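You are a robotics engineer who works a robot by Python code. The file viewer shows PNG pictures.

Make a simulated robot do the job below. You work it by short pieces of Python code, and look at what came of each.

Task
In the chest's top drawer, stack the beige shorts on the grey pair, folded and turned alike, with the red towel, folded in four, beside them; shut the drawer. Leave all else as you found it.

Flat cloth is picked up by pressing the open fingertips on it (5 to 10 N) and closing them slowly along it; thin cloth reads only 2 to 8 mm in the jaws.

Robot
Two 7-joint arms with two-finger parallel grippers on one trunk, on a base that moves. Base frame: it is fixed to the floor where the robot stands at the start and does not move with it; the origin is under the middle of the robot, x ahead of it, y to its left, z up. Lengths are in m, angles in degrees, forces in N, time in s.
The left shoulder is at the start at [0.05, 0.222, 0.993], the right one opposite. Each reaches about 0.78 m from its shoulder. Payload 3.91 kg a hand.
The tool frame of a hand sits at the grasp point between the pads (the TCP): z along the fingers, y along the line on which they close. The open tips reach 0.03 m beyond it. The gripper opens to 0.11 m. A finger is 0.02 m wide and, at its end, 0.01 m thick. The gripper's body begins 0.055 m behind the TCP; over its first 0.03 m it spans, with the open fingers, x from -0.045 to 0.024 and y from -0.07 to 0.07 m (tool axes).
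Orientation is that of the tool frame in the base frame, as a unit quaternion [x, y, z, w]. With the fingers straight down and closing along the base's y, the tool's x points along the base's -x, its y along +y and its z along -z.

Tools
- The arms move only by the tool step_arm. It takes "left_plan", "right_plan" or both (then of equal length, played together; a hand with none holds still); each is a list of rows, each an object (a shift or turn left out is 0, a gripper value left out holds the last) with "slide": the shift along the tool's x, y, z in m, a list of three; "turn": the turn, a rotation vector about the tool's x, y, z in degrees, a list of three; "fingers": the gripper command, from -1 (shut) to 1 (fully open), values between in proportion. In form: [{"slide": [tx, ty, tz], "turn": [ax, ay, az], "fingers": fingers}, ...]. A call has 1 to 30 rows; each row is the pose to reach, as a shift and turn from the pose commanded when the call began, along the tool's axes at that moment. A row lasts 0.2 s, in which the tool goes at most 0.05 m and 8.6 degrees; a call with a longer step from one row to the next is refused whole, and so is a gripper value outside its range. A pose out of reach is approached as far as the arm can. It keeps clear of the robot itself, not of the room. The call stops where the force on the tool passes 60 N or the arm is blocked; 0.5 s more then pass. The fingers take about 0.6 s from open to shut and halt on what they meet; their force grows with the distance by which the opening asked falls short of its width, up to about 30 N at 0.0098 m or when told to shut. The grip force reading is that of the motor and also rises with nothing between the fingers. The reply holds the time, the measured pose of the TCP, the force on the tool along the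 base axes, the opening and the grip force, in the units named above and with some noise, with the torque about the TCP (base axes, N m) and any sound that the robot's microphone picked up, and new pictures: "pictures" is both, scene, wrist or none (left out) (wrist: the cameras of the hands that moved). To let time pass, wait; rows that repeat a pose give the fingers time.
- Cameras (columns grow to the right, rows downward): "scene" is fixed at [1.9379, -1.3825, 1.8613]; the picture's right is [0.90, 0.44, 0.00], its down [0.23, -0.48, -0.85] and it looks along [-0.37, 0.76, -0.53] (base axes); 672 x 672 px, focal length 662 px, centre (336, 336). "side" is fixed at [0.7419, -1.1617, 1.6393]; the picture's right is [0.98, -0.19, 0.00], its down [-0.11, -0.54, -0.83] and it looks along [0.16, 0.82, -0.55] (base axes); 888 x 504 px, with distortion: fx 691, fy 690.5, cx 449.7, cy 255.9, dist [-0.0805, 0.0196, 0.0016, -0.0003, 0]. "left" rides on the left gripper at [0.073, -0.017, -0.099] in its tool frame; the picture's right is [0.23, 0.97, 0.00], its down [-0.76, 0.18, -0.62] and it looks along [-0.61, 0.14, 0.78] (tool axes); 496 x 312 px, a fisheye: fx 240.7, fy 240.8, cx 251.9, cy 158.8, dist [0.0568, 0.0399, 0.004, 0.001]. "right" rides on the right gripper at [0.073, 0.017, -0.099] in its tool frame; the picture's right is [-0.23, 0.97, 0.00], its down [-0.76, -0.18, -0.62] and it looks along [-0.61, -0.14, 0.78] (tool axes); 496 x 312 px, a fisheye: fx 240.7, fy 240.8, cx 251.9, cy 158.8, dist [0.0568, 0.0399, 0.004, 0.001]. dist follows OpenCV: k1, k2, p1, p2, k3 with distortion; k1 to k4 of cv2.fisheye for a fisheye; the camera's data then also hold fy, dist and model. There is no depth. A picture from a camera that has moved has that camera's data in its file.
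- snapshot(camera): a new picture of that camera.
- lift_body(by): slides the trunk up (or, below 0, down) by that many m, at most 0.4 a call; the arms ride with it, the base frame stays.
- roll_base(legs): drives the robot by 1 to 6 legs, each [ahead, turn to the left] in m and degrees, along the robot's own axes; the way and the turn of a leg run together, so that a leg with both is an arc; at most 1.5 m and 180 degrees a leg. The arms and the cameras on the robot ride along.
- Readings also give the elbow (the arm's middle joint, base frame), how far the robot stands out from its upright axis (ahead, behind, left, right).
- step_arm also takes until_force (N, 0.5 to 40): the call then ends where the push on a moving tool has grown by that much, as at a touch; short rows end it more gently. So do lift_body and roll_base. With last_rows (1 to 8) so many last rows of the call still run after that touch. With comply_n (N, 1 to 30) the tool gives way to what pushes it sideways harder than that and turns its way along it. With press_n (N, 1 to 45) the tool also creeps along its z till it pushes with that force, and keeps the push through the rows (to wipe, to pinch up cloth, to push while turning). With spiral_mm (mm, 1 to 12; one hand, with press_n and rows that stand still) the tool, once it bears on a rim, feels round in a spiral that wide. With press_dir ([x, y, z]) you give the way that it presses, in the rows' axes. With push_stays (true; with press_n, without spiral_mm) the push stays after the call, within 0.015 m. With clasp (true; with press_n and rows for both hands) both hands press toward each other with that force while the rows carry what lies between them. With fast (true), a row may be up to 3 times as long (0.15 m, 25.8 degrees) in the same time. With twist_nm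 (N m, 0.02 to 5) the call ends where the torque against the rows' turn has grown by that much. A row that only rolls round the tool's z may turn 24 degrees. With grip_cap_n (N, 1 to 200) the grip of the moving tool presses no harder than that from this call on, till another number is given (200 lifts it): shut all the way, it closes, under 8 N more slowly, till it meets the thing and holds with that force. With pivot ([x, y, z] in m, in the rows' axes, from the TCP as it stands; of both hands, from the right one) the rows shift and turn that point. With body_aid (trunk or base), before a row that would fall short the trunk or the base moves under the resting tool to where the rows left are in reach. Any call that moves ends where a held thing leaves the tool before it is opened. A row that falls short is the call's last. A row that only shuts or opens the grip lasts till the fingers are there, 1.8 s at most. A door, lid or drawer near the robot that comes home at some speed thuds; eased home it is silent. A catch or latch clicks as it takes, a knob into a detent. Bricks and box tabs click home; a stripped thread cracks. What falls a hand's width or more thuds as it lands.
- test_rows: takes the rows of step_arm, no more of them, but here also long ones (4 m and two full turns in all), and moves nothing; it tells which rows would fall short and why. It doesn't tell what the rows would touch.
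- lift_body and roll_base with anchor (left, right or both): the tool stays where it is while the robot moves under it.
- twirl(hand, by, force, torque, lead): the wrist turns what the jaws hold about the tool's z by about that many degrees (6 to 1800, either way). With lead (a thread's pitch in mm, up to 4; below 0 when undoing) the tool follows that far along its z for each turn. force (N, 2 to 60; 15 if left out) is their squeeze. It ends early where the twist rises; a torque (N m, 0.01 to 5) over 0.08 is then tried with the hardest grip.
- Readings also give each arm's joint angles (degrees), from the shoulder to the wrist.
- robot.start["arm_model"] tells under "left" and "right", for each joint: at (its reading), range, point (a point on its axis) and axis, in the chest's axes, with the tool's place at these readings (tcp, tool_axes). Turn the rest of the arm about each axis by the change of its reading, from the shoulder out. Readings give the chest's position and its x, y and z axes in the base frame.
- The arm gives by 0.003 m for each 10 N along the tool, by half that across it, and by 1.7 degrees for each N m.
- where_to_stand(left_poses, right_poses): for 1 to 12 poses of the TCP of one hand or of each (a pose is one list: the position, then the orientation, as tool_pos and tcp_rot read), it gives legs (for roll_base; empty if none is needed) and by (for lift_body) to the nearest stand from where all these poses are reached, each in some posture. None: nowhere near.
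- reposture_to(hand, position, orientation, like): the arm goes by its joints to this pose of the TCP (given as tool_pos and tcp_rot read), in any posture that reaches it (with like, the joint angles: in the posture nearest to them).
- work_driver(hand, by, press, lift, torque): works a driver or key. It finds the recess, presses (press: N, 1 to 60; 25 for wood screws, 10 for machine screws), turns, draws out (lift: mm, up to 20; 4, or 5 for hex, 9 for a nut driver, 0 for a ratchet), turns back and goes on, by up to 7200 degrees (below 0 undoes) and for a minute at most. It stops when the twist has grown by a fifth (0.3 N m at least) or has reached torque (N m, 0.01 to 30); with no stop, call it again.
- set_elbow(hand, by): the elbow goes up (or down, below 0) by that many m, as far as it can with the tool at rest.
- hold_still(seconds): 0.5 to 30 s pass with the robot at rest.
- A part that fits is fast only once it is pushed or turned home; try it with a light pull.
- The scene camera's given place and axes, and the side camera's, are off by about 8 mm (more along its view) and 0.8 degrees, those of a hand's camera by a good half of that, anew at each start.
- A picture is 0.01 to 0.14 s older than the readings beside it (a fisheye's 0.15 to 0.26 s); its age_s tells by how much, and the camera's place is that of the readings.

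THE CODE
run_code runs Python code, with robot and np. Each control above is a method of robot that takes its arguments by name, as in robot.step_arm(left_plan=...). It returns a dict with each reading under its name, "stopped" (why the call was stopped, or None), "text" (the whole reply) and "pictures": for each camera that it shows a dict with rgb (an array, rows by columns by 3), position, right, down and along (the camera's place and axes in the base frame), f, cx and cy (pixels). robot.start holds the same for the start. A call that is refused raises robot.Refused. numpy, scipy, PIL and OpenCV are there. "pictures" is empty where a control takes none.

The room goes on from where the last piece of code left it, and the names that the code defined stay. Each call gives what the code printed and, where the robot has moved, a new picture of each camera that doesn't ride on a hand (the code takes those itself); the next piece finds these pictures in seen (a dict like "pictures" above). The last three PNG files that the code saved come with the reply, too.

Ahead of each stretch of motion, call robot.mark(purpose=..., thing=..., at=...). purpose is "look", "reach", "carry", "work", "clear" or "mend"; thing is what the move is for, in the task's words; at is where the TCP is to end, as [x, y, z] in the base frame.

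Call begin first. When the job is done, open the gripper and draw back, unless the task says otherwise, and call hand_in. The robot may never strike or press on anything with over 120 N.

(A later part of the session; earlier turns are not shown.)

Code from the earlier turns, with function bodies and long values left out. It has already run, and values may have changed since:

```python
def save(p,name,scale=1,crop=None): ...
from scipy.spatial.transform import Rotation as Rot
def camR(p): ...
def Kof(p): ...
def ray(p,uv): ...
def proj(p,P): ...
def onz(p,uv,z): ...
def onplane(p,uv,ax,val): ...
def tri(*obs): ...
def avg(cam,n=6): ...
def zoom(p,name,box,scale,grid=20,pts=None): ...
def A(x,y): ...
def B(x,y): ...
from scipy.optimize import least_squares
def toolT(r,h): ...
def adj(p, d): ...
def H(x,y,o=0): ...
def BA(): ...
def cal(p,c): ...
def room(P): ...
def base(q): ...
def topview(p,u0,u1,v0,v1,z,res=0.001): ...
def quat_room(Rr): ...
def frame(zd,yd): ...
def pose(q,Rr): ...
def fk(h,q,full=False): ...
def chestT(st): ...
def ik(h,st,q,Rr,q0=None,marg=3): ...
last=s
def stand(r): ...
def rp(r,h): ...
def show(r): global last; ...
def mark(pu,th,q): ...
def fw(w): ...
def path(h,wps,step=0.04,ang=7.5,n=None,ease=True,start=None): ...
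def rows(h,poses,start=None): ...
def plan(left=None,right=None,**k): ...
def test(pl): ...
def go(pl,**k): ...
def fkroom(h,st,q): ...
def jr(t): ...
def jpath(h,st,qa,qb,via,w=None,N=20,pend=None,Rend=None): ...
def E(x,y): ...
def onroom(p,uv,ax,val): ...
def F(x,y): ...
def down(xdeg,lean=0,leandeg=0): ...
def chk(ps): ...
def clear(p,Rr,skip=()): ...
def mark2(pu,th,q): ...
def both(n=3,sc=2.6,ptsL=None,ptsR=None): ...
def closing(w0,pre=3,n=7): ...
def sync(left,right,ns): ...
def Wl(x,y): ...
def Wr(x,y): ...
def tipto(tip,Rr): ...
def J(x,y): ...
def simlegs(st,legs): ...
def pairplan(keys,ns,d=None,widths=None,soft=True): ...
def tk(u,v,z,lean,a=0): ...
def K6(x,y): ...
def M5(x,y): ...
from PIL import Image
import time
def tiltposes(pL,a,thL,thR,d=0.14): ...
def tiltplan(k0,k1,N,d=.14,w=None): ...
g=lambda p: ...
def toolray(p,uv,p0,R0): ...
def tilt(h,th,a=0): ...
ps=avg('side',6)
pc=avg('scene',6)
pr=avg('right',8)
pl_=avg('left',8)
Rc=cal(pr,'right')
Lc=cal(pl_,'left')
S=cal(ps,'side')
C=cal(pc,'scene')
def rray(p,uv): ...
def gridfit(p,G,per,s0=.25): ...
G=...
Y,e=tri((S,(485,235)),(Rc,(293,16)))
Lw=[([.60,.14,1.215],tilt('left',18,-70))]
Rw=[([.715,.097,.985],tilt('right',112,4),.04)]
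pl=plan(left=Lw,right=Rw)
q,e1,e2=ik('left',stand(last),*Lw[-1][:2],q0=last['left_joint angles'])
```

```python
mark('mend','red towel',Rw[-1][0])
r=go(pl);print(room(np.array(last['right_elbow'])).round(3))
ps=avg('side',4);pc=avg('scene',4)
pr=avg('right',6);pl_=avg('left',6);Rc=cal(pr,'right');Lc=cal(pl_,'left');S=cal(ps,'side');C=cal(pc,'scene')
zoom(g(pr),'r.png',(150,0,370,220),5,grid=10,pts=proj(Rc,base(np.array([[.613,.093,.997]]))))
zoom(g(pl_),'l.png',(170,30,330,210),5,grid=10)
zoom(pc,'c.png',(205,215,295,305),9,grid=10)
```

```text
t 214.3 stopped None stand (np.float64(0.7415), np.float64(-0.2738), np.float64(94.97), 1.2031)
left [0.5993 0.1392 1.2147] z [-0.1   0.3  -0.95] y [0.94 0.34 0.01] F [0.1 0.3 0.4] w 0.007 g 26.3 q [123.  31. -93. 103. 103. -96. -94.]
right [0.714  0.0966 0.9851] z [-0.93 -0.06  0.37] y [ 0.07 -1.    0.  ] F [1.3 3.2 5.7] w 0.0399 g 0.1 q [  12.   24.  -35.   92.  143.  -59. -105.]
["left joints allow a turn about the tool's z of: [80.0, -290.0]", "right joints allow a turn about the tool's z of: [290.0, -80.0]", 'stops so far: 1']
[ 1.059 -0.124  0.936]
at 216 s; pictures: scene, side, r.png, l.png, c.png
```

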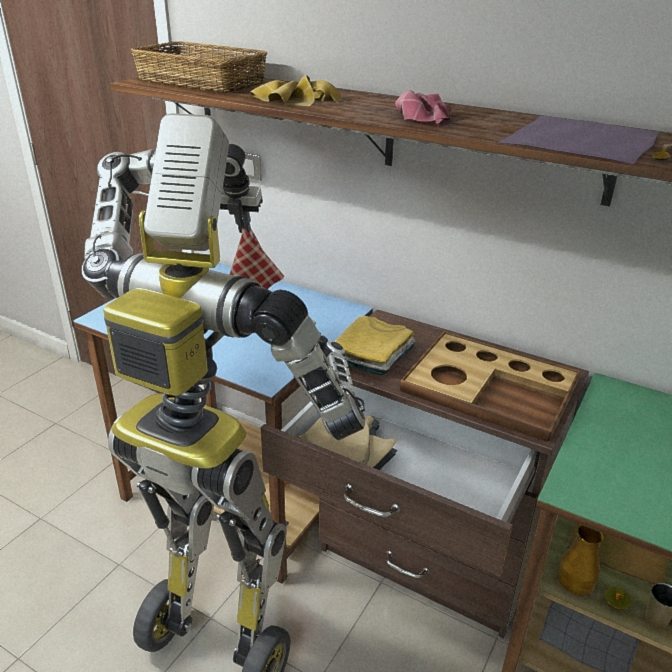

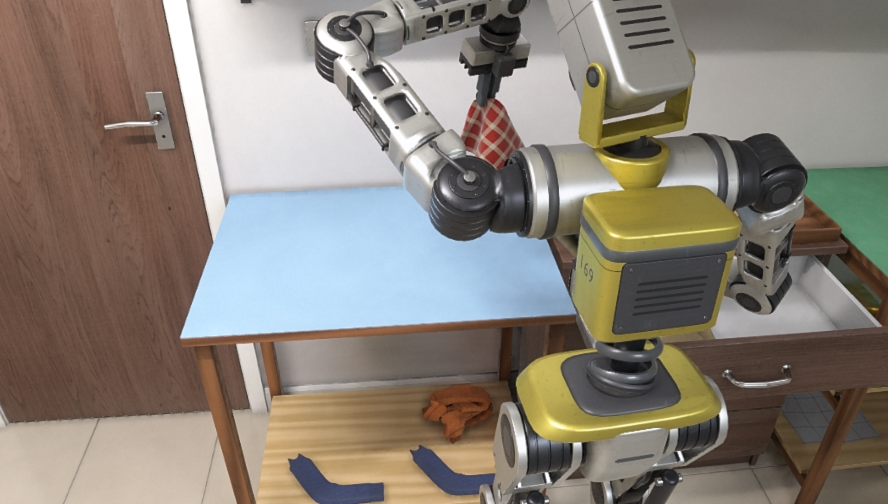

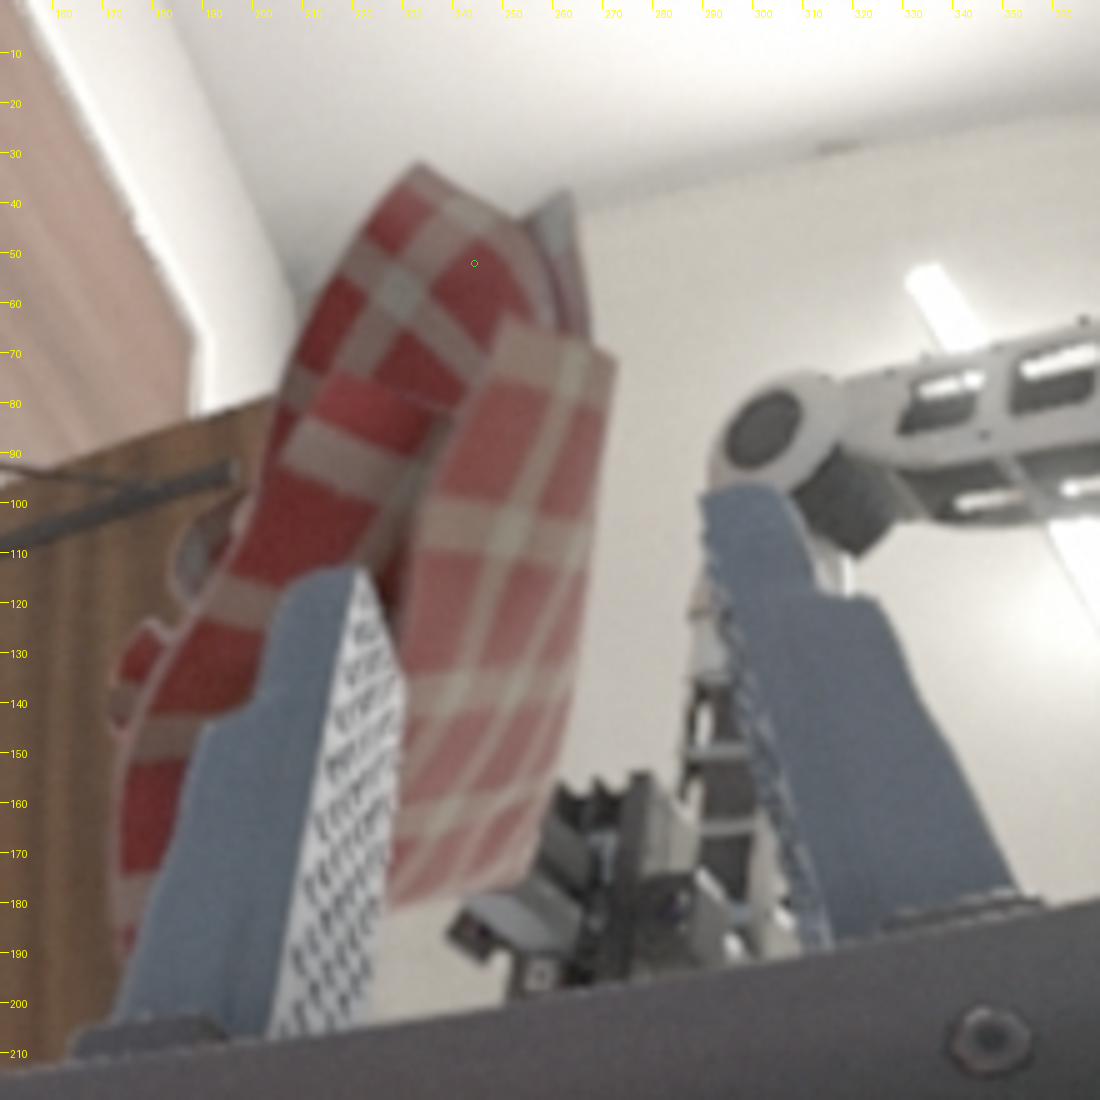

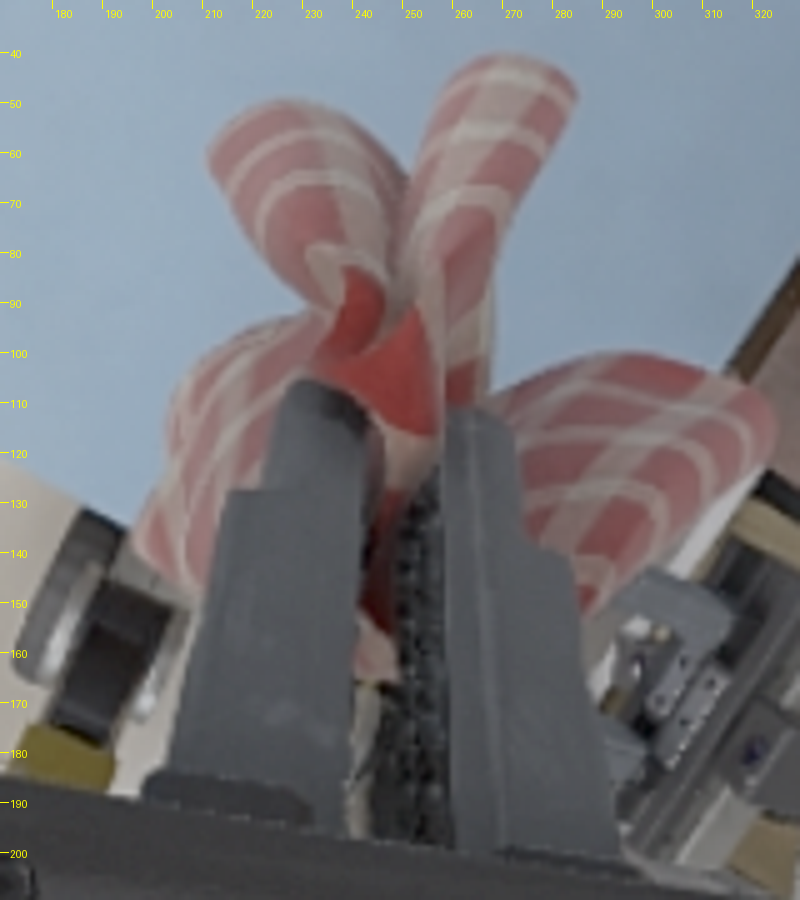

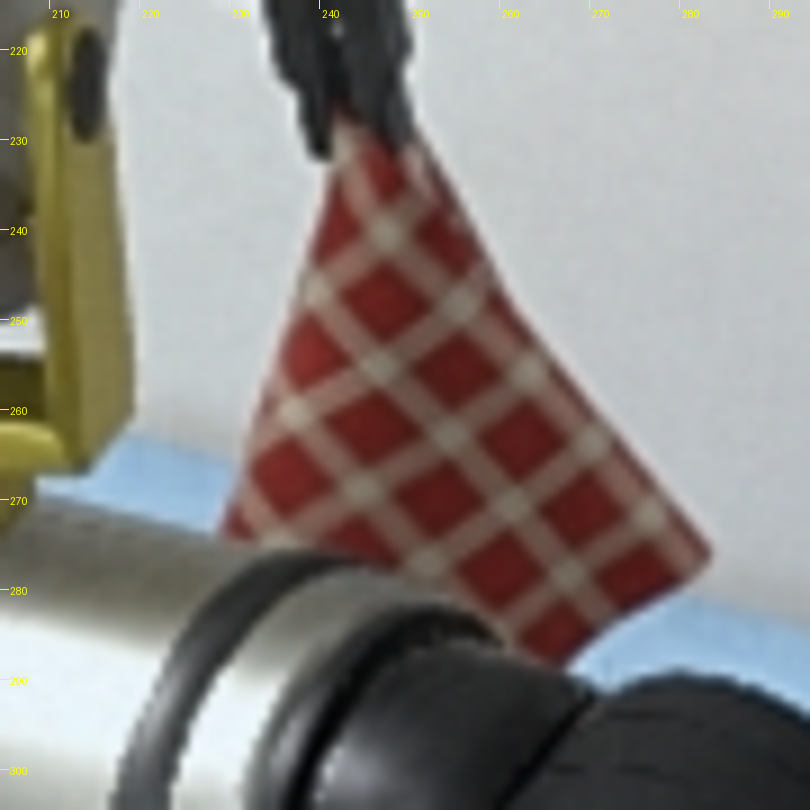

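```python
G={(0,.15):(247.5,68),(0,1):(264,73),(1,.15):(235,103),(1,1):(252,106),(1,2):(265,107),(2,.15):(231,138),(2,1):(245,137),(2,2):(256,135),(3,1):(236,163),(3,2):(249,159)}
X,e=gridfit(Rc,G,.0322,.19);print(e)
pR,RR=rp(last,'right')
for k in X:print(k,X[k].round(3),(RR.T@(X[k]-pR)).round(3),proj(C,base(X[k][None]))[0].round())
for a,b in(((268,278),(236,163)),((261.5,270.5),(249,159)),((252,277.5),(256,135))):
    Y,e=tri((C,a),(Rc,b));print(room(Y).round(3),e,(RR.T@(room(Y)-pR)).round(3))
for nm,uv in(('A',(250,62)),('far corner',(216,73)),('far long edge',(239,82)),('far edge1',(206,91)),('far edge2',(193,119)),('far edge3',(176,147)),('inner far',(233,32))):
    o,d=toolray(Rc,uv,pR,RR);print(nm,[(o+d*s).round(3).tolist() for s in(.16,.18,.2,.22)])
```

```text
0.0010988062191186927
(0, 0.15) [0.612 0.095 1.014] [ 0.01  -0.005  0.105] [241. 297.]
(0, 1) [0.6   0.082 1.035] [-0.004  0.007  0.125] [234. 292.]
(1, 0.15) [0.63  0.114 1.035] [-0.015 -0.023  0.095] [250. 290.]
(1, 1) [0.619 0.102 1.056] [-0.031 -0.011  0.114] [244. 283.]
(1, 2) [0.603 0.09  1.08 ] [-0.047 -0.001  0.139] [236. 275.]
(2, 0.15) [0.652 0.126 1.053] [-0.041 -0.034  0.08 ] [259. 284.]
(2, 1) [0.639 0.117 1.076] [-0.057 -0.025  0.102] [253. 277.]
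(2, 2) [0.621 0.108 1.101] [-0.074 -0.018  0.128] [245. 268.]
(3, 1) [0.654 0.134 1.095] [-0.081 -0.041  0.093] [261. 269.]
(3, 2) [0.638 0.124 1.121] [-0.099 -0.032  0.119] [253. 260.]
[0.672 0.132 1.072] [0.005, 0.005] [-0.066 -0.038  0.068]
[0.659 0.123 1.094] [0.0052, 0.0052] [-0.082 -0.03   0.09 ]
[0.641 0.107 1.076] [0.0022, 0.0022] [-0.058 -0.015  0.1  ]
A [[0.03, 0.003, 0.052], [0.024, 0.001, 0.072], [0.019, -0.0, 0.091], [0.014, -0.002, 0.11]]
far corner [[0.029, -0.02, 0.049], [0.024, -0.024, 0.068], [0.018, -0.029, 0.086], [0.013, -0.033, 0.105]]
far long edge [[0.019, -0.007, 0.048], [0.013, -0.01, 0.067], [0.006, -0.013, 0.086], [-0.0, -0.016, 0.104]]
far edge1 [[0.021, -0.029, 0.044], [0.014, -0.034, 0.062], [0.008, -0.04, 0.08], [0.002, -0.045, 0.098]]
far edge2 [[0.008, -0.041, 0.034], [-0.0, -0.048, 0.051], [-0.008, -0.055, 0.068], [-0.016, -0.062, 0.085]]
far edge3 [[-0.003, -0.055, 0.022], [-0.012, -0.064, 0.037], [-0.021, -0.072, 0.053], [-0.031, -0.081, 0.068]]
inner far [[0.05, -0.003, 0.056], [0.048, -0.005, 0.076], [0.045, -0.008, 0.095], [0.042, -0.01, 0.115]]
at 216 s; pictures: none, as the robot has not moved
```

```python
mark('mend','red towel',pR+RR@[-.005,.001,.067])
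pl={'right_plan':[{'slide':s} for s in([-.002,-.007,.012],[-.004,-.010,.030],[-.005,-.006,.048],[-.005,-.001,.061],[-.005,.001,.067])]}
r=go(pl)
pr=avg('right',4);Rc=cal(pr,'right')
zoom(g(pr),'r.png',(130,0,370,220),5,grid=10)
```

```text
t 217.4 stopped None stand (np.float64(0.7415), np.float64(-0.2738), np.float64(94.97), 1.2031)
left [0.5994 0.1391 1.2145] z [-0.1   0.3  -0.95] y [0.94 0.34 0.01] F [-0.7  0.6  0.5] w 0.007 g 27.2 q [123.  31. -93. 103. 103. -96. -94.]
right [0.6544 0.0918 1.015 ] z [-0.93 -0.06  0.37] y [ 0.07 -1.    0.  ] F [0.4 3.9 5.1] w 0.0399 g 0.0 q [  16.   18.  -40.   95.  137.  -50. -100.]
["right joints allow a turn about the tool's z of: [290.0, -80.0]", 'stops so far: 1']
at 218 s; pictures: scene, side, r.png
```

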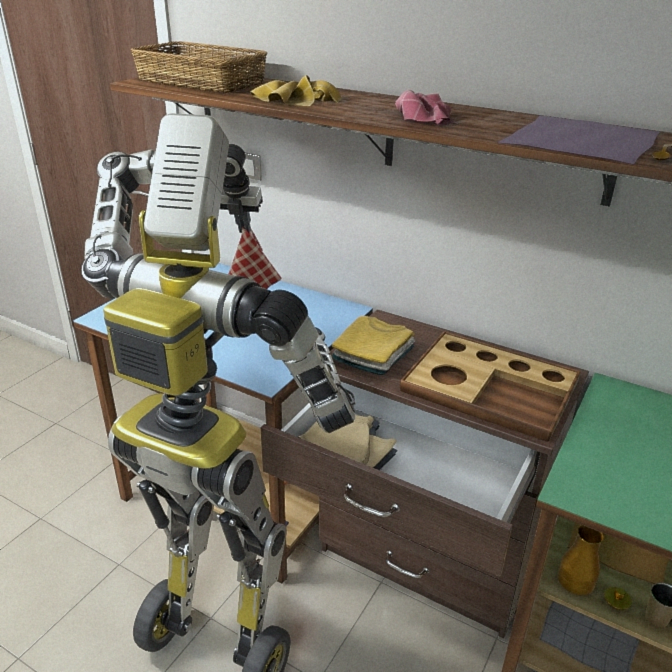

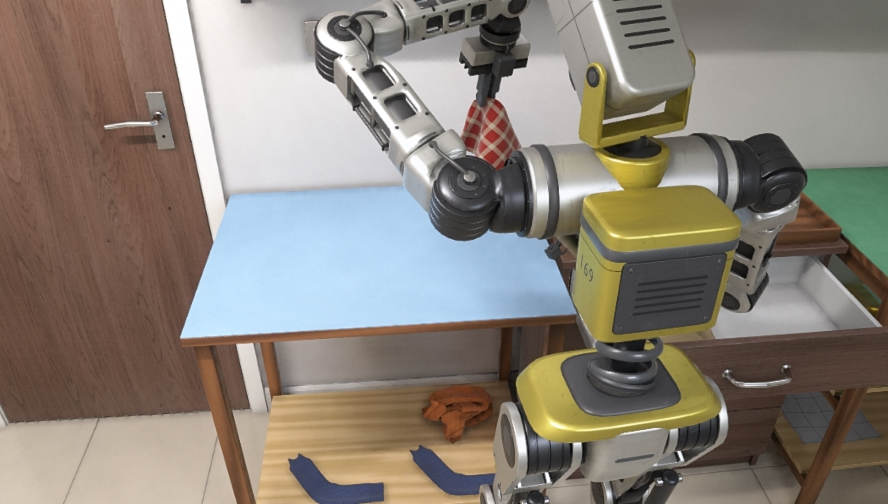

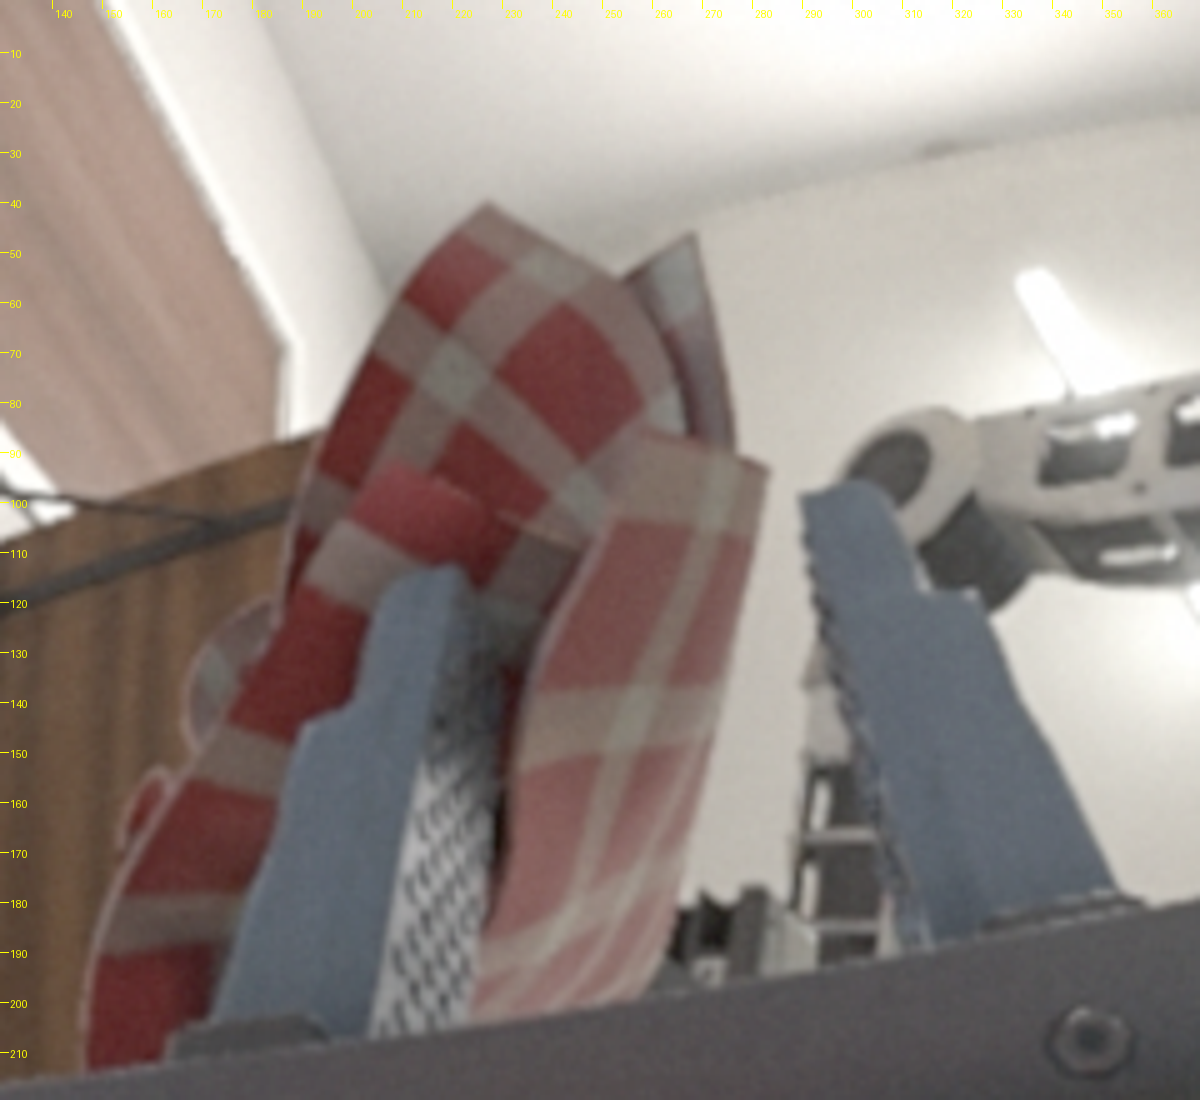

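```python
G={(0,.1):(254,93),(0,1):(273,97),(1,.1):(236,145),(1,1):(256,142),(1,2):(270,139),(2,.1):(226,195),(2,1):(247,184),(2,2):(262,175)}
pR,RR=rp(last,'right')
X,e=gridfit(Rc,G,.0322,.15);print(e)
for k in X:print(k,X[k].round(3),(RR.T@(X[k]-pR)).round(3))
for nm,uv in(('A',(258,84)),('0',(254,93)),('1',(236,145)),('2',(226,195))):
    o,d=toolray(Rc,uv,pR,RR);print(nm,[(o+d*s).round(3).tolist() for s in(.125,.135,.145)])
```

```text
0.0004152877461642911
(0, 0.1) [0.624 0.087 1.006] [0.02  0.003 0.025]
(0, 1) [0.609 0.076 1.029] [0.004 0.012 0.048]
(1, 0.1) [0.642 0.105 1.025] [-0.005 -0.014  0.014]
(1, 1) [0.628 0.096 1.048] [-0.021 -0.006  0.037]
(1, 2) [0.611 0.087 1.074] [-0.038  0.002  0.063]
(2, 0.1) [0.663 0.12  1.045] [-0.032 -0.028  0.001]
(2, 1) [0.648 0.11  1.068] [-0.047 -0.019  0.024]
(2, 2) [0.631 0.101 1.093] [-0.064 -0.011  0.05 ]
A [[0.028, 0.007, 0.016], [0.024, 0.006, 0.025], [0.021, 0.006, 0.034]]
0 [[0.024, 0.004, 0.014], [0.02, 0.003, 0.023], [0.017, 0.002, 0.032]]
1 [[0.004, -0.011, 0.0], [-0.002, -0.013, 0.009], [-0.007, -0.015, 0.017]]
2 [[-0.013, -0.02, -0.017], [-0.02, -0.023, -0.01], [-0.027, -0.026, -0.003]]
at 218 s; pictures: none, as the robot has not moved
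```

```python
mark('mend','red towel',pR+RR@[0,.002,.011])
pl={'right_plan':[{'slide':[0,.002,.011],'fingers':fw(.03)},{'slide':[0,.002,.011],'fingers':-1},{'slide':[0,.002,.011]},{'slide':[0,.002,.011]}]}
r=go(pl)
pr=avg('right',4);Rc=cal(pr,'right')
zoom(g(pr),'r.png',(130,0,370,220),4,grid=10)
```

```text
t 218.6 stopped None stand (np.float64(0.7415), np.float64(-0.2738), np.float64(94.97), 1.2036)
left [0.5994 0.1391 1.2145] z [-0.1   0.3  -0.95] y [0.94 0.34 0.01] F [-0.4  0.6  0.3] w 0.007 g 26.8 q [123.  31. -93. 103. 103. -96. -94.]
right [0.6445 0.089  1.0191] z [-0.93 -0.06  0.37] y [ 0.07 -1.    0.  ] F [0.4 5.1 4.9] w 0.0019 g 30.0 q [  17.   17.  -41.   95.  137.  -48. -100.]
["right joints allow a turn about the tool's z of: [290.0, -80.0]", 'stops so far: 1']
at 219 s; pictures: scene, side, r.png
```

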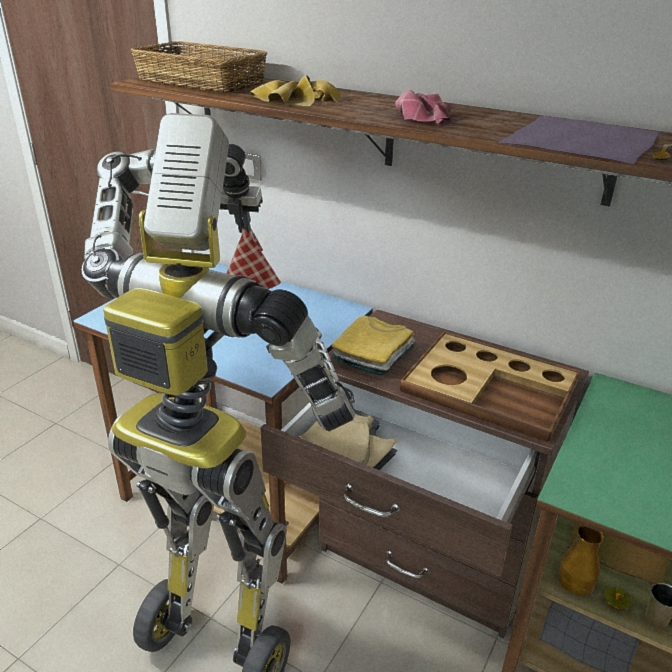

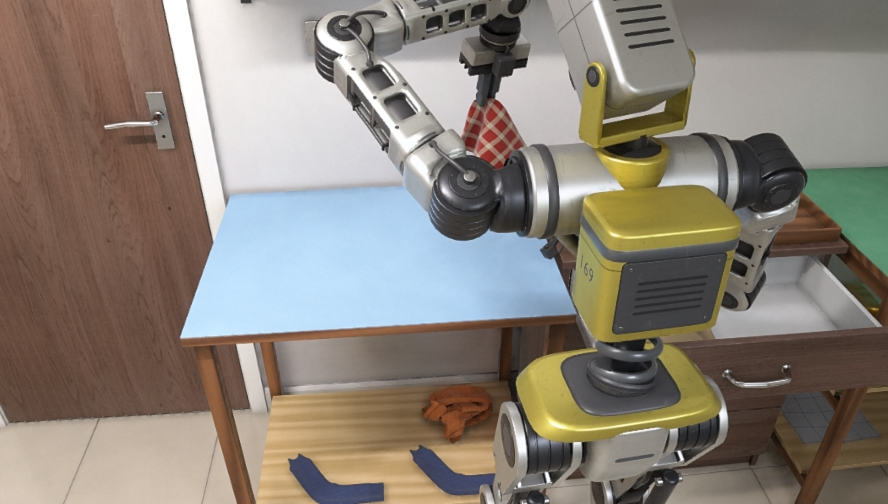

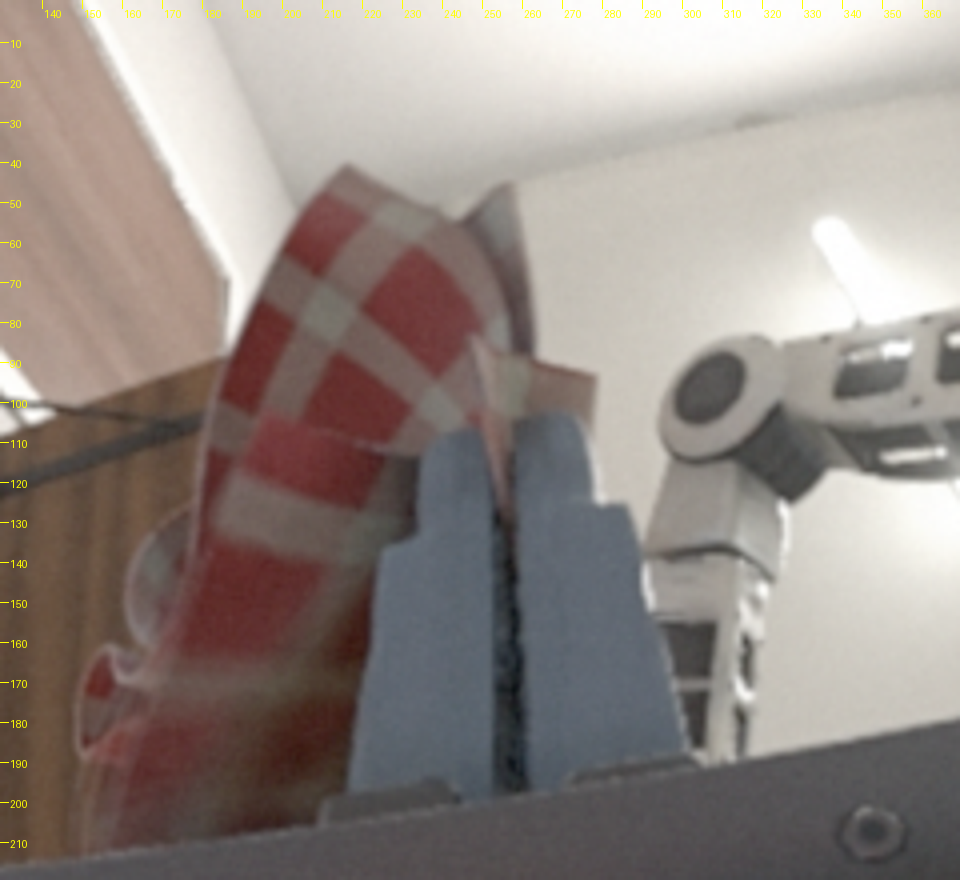

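```python
Lw=[([.50,.14,1.11],tilt('left',-8,-42)),([.485,.14,1.09],tilt('left',-20,-30),.05),([.475,.13,1.10],tilt('left',-65,0))]
Rw=[([.665,.10,1.10],tilt('right',62,3)),([.675,.105,1.135],tilt('right',43,2)),([.73,.13,1.28],tilt('right',0,0))]
pl=sync(Lw,Rw,[8,3,9])
def dump(pl):
    out={}
    for h in('left','right'):
        if h+'_plan' not in pl:continue
        p0,R0=rp(last,h);out[h]=[(p0+R0@np.array(x['slide']),R0@Rot.from_rotvec(np.radians(x.get('turn',[0,0,0]))).as_matrix(),x.get('fingers')) for x in pl[h+'_plan']]
        print(h,'steps',chk([(p0,R0)]+out[h]),'clear',min(clear(p,R_) for p,R_,w in out[h]))
    return out
D=dump(pl)
print([round(float(np.linalg.norm(a[0]+a[1][:,2]*.03-b[0]-b[1][:,2]*.03)),3) for a,b in zip(D['left'],D['right'])])
for h,w in(('left',Lw),('right',Rw)):
    q,e1,e2=ik(h,stand(last),*w[-1][:2],q0=last[h+'_joint angles']);print(q.round(),round(e1,1),round(e2,1),fkroom(h,stand(last),q)[2][[3,5]].round(2).tolist())
t=test(pl)
```

```text
left steps (np.float64(0.024), np.float64(6.0)) clear (0.245, 'table')
right steps (np.float64(0.021), np.float64(6.3)) clear (0.102, 'table')
[0.149, 0.135, 0.125, 0.12, 0.12, 0.125, 0.132, 0.141, 0.151, 0.161, 0.171, 0.18, 0.189, 0.199, 0.21, 0.223, 0.236, 0.25, 0.264, 0.28]
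[ 92.  70. -96.  94. 156. -72. -87.] 0.0 0.0 [[0.23, -0.15, 1.2], [0.3, 0.13, 1.18]]
[ 120.   13.  -79.   76.  116. -112.  -13.] 0.0 0.0 [[0.98, 0.05, 1.35], [0.73, 0.13, 1.47]]
20 rows: every row is in reach
at 220 s; pictures: scene, side
```

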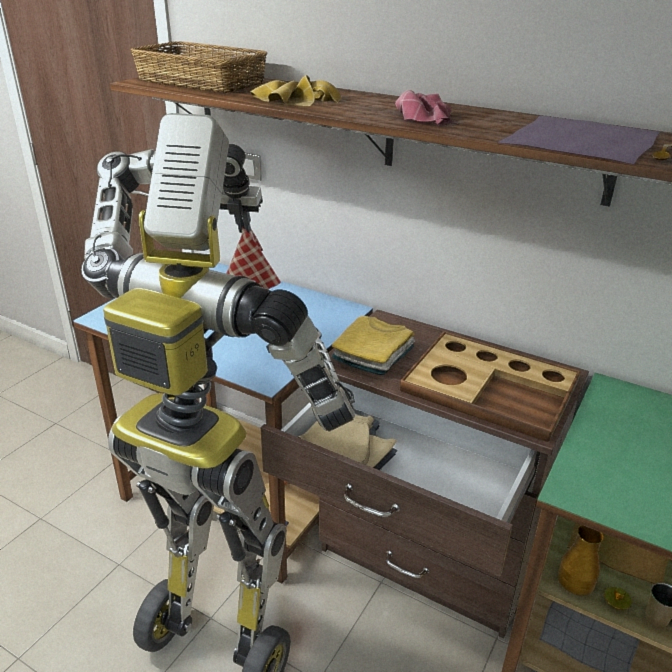

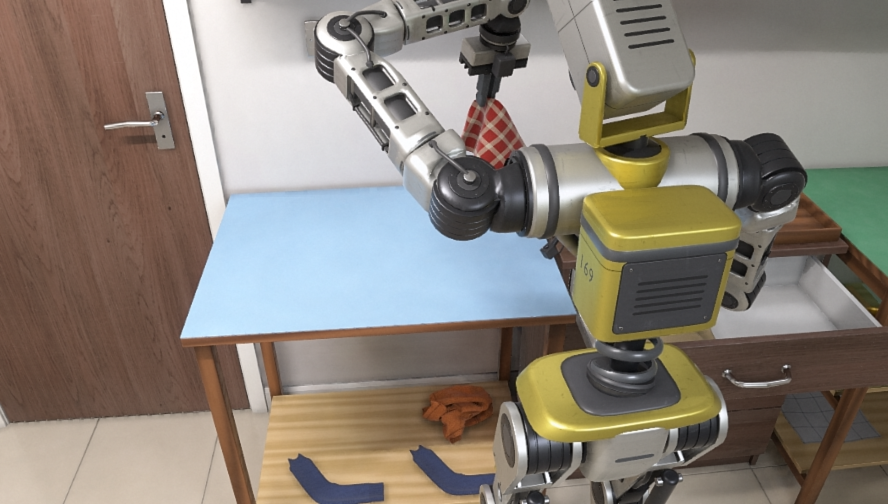

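```python
mark('mend','red towel',Rw[-1][0])
r=go(pl)
time.sleep(1.0)
ps=avg('side',4);pc=avg('scene',4);S=cal(ps,'side');C=cal(pc,'scene')
zoom(pc,'c.png',(225,170,365,380),5,grid=10)
L,R=both()
```

```text
t 224.3 stopped None stand (np.float64(0.7415), np.float64(-0.2739), np.float64(94.97), 1.2028)
left [0.4756 0.1299 1.1   ] z [ 0.91  0.   -0.42] y [-0.    1.   -0.01] F [-0.4 -2.9  1.2] w 0.0496 g 0.0 q [ 90.  70. -94.  93. 155. -72. -86.]
right [0.7308 0.1296 1.2802] z [-0. -0. -1.] y [ 0. -1.  0.] F [-2.6 -0.9  0.6] w 0.0019 g 29.9 q [ 124.   13.  -86.   76.  121. -108.  -17.]
["left joints allow a turn about the tool's z of: [90.0, -260.0]", "right joints allow a turn about the tool's z of: [210.0, -160.0]", 'stops so far: 1']
at 227 s; pictures: scene, side, c.png, a.png
```

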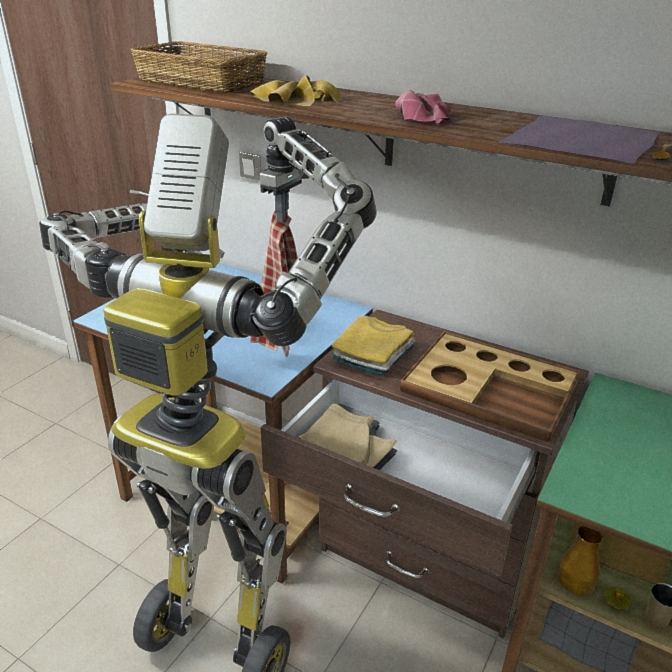

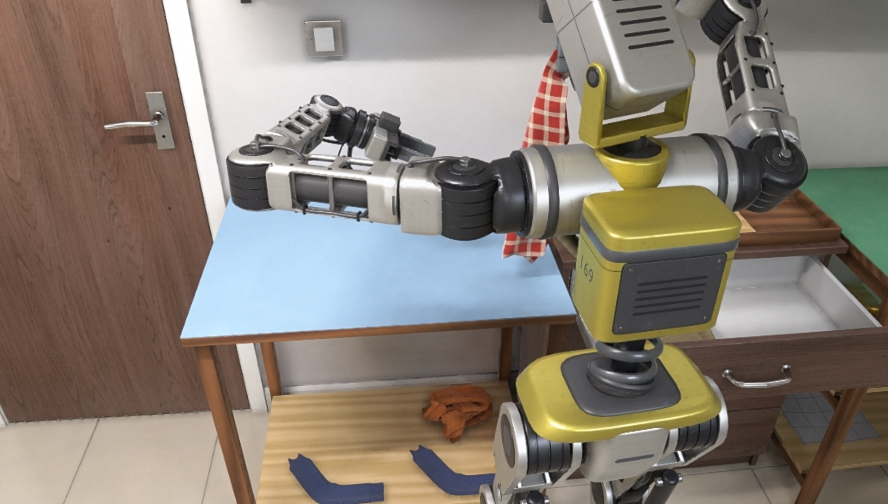

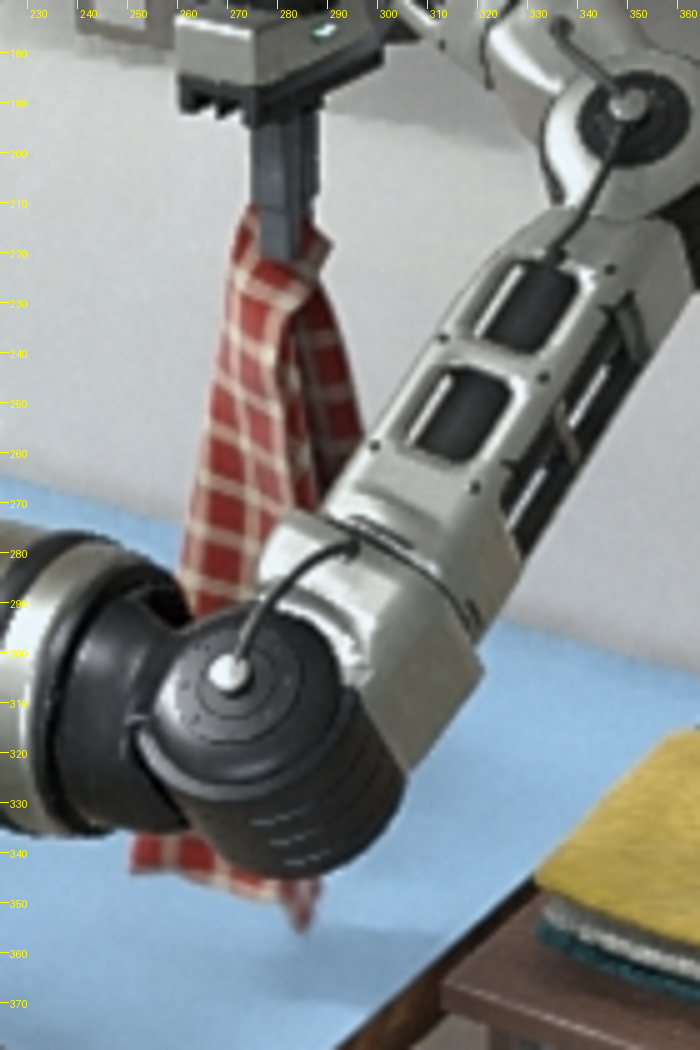

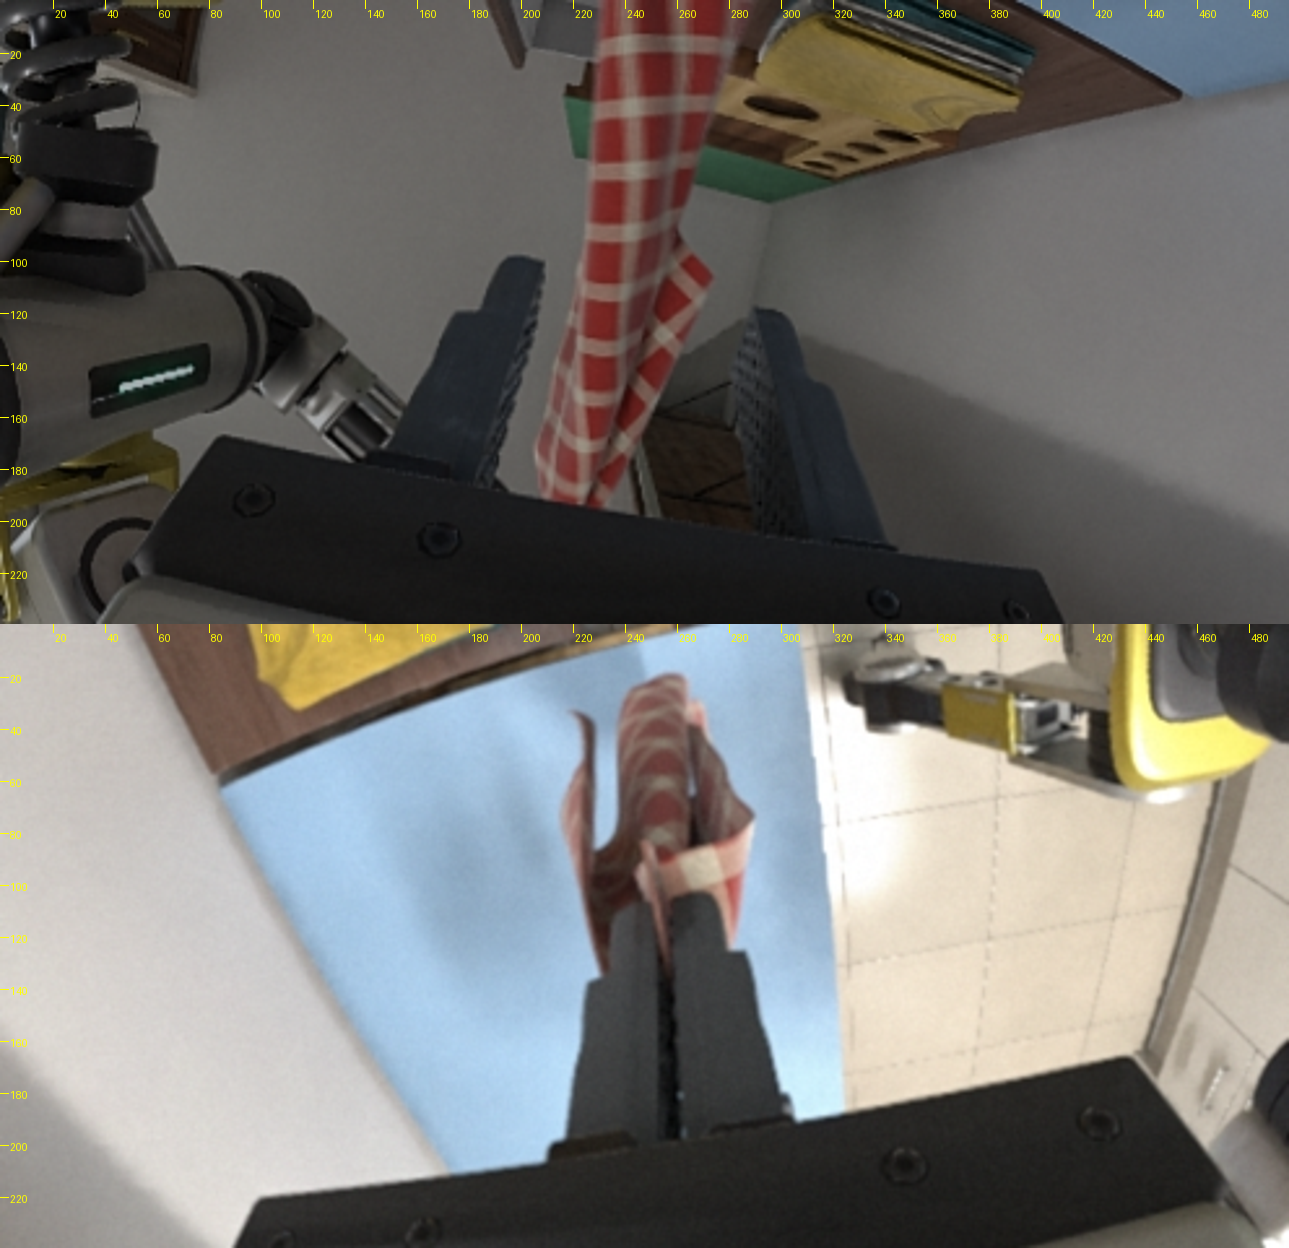

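```python
pr=avg('right',6);pl_=avg('left',6);Rc=cal(pr,'right');Lc=cal(pl_,'left')
Y,e=tri((Lc,(274,105)),(Rc,(220,33)));print('B',room(Y).round(3),e,np.linalg.norm(room(Y)-rp(last,'right')[0]))
zoom(g(pr),'r.png',(190,0,310,150),7,grid=10)
zoom(g(pl_),'l.png',(190,40,310,210),6,grid=10)
```

```text
B [0.759 0.181 1.066] [0.0132, 0.0132] 0.22188922912119907
at 228 s; pictures: r.png, l.png
```

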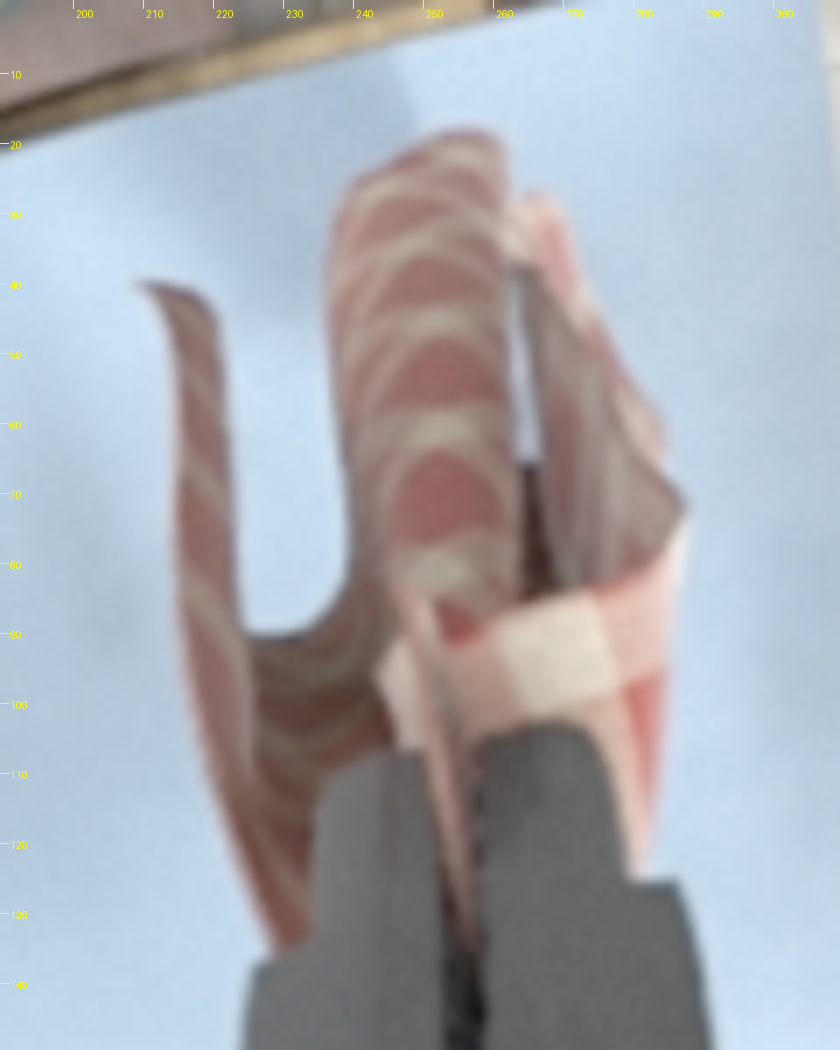

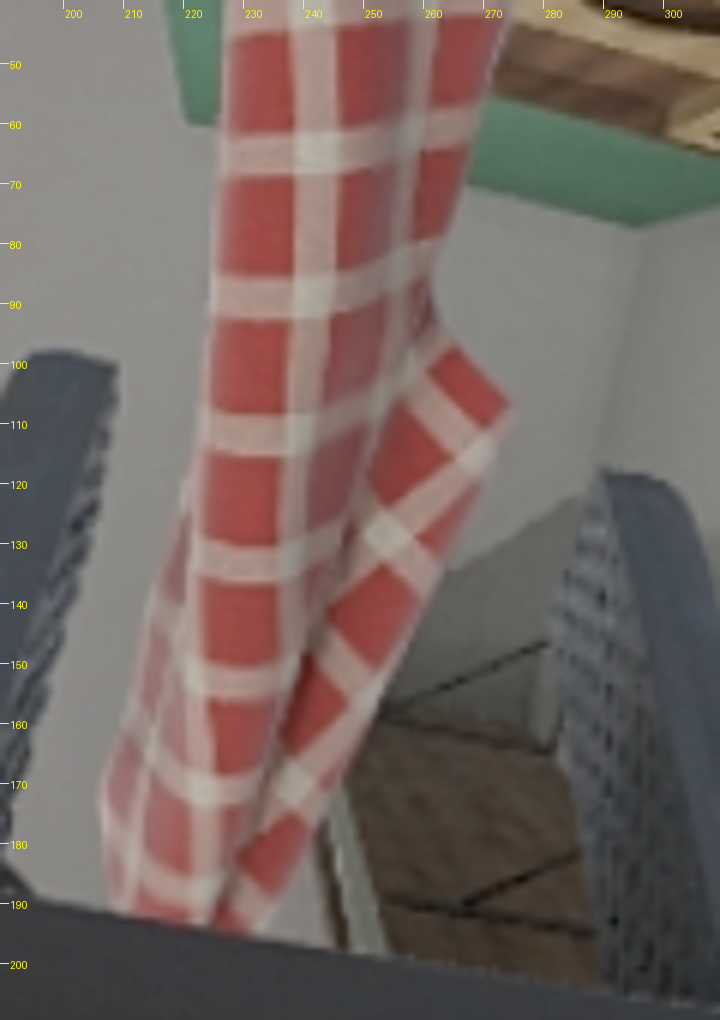

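```python
ims=[robot.snapshot(camera='right')['pictures']['right']['rgb'][0:150,190:310] for _ in range(6)]
Image.fromarray(np.hstack(ims)).resize((720*2,300),Image.BICUBIC).save('r.png')
pR,RR=rp(last,'right');tip=pR+RR[:,2]*.02
o,d=rray(Rc,(212,38))
for s in(.30,.32,.34,.36):
    P=o+d*s;print(P.round(3),round(np.linalg.norm(P-tip),3),proj(Lc,base(P[None]))[0].round(),proj(C,base(P[None]))[0].round())
Rw=[([.70,.09,1.28],down(150))]
Lw=[([.535,.135,1.07],tilt('left',-70,-30),.05)]
pl=plan(left=Lw,right=Rw,ang=8.3,ease=False);D=dump(pl)
for h,w in(('left',Lw),('right',Rw)):
    q,e1,e2=ik(h,stand(last),*w[-1][:2],q0=last[h+'_joint angles']);print(q.round(),round(e1,1),round(e2,1),fkroom(h,stand(last),q)[2][[3,5]].round(2).tolist())
t=test(pl)
```

```text
[0.762 0.174 1.09 ] 0.179 [260. 115.] [303. 275.]
[0.759 0.178 1.07 ] 0.198 [265. 104.] [303. 280.]
[0.756 0.182 1.051] 0.217 [270.  93.] [303. 286.]
[0.753 0.186 1.032] 0.237 [275.  83.] [303. 291.]
left steps (np.float64(0.004), np.float64(1.6)) clear (0.205, 'table')
right steps (np.float64(0.003), np.float64(7.9)) clear (0.403, 'shirts')
[  84.   47.  -93.   74.  157.  -94. -101.] 0.0 0.0 [[0.29, -0.05, 1.18], [0.38, 0.22, 1.14]]
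[ 119.    9.  -75.   80.  117. -112. -154.] 0.0 0.0 [[0.96, 0.05, 1.35], [0.7, 0.09, 1.47]]
19 rows: every row is in reach
at 228 s; pictures: scene, side, r.png
```

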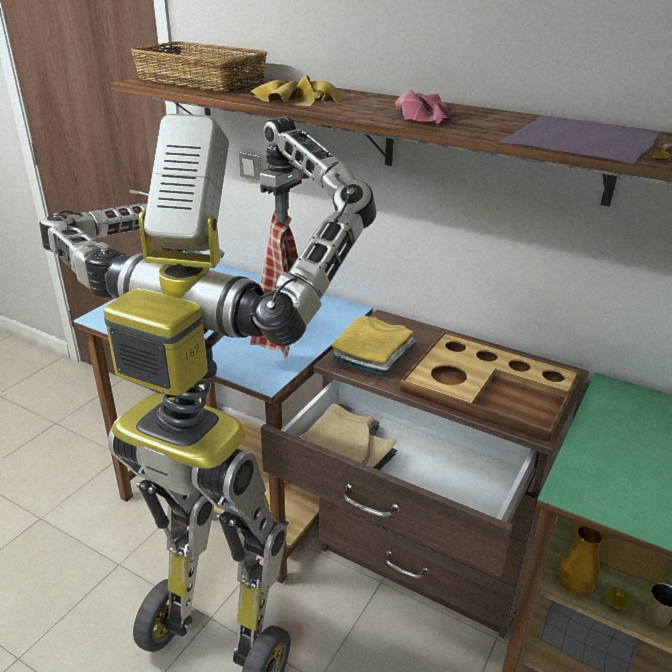

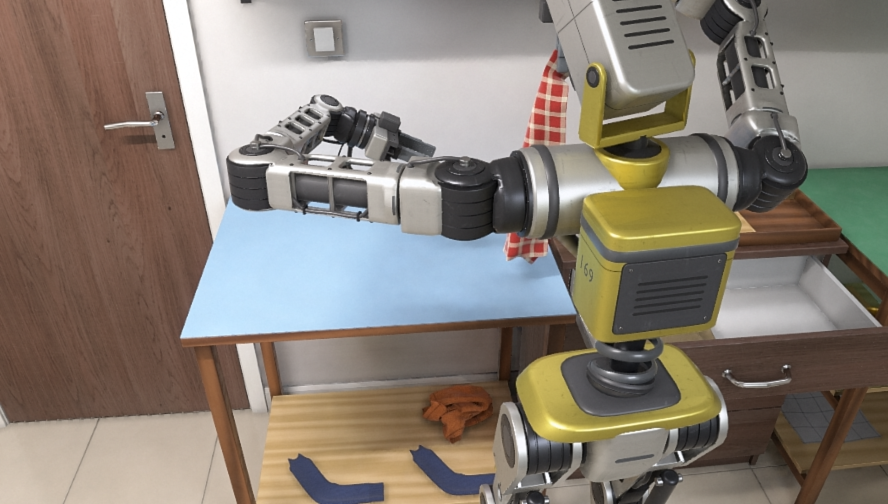

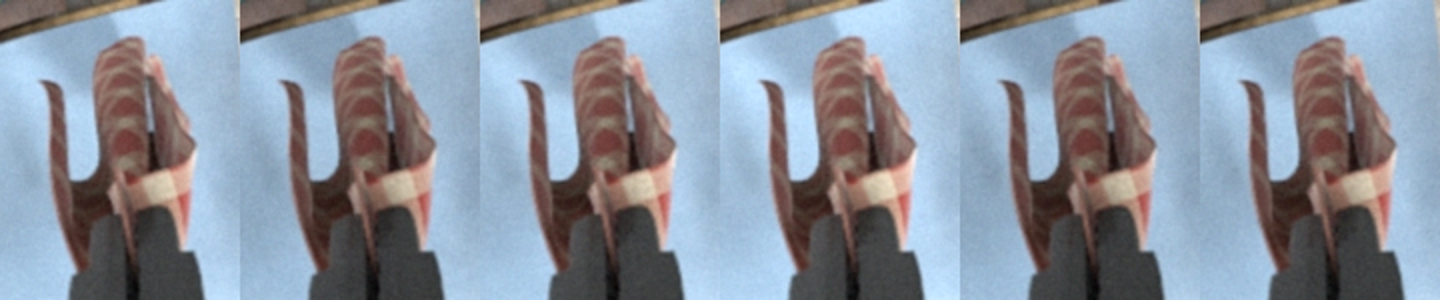

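```python
Rw=[([.70,.10,1.28],down(140))]
Lw=[([.548,.126,1.10],tilt('left',-70,-25),.05)]
pl=plan(left=Lw,right=Rw,ang=7.6);D=dump(pl)
mark('mend','red towel',Lw[-1][0])
r=go(pl)
time.sleep(2.0)
pr=avg('right',4);pl_=avg('left',4);Rc=cal(pr,'right');Lc=cal(pl_,'left')
zoom(g(pr),'r.png',(170,0,330,160),6,grid=10)
zoom(g(pl_),'l.png',(160,0,350,210),5,grid=10)
```

```text
left steps (np.float64(0.004), np.float64(1.5)) clear (0.235, 'table')
right steps (np.float64(0.002), np.float64(8.1)) clear (0.402, 'shirts')
t 232.8 stopped None stand (np.float64(0.7415), np.float64(-0.2738), np.float64(94.97), 1.2036)
left [0.5475 0.1258 1.1001] z [ 0.85 -0.39 -0.34] y [0.42 0.91 0.  ] F [-0.3 -3.7  1. ] w 0.0496 g 0.0 q [ 76.  51. -76.  83. 151. -90. -88.]
right [0.6997 0.1003 1.2788] z [-0. -0. -1.] y [ 0.64  0.77 -0.  ] F [-0.6  0.2  0.7] w 0.0019 g 30.0 q [ 125.   10.  -84.   78.  122. -107. -150.]
["left joints allow a turn about the tool's z of: [100.0, -270.0]", "right joints allow a turn about the tool's z of: [350.0, -20.0]", 'stops so far: 1']
at 236 s; pictures: scene, side, r.png, l.png
```

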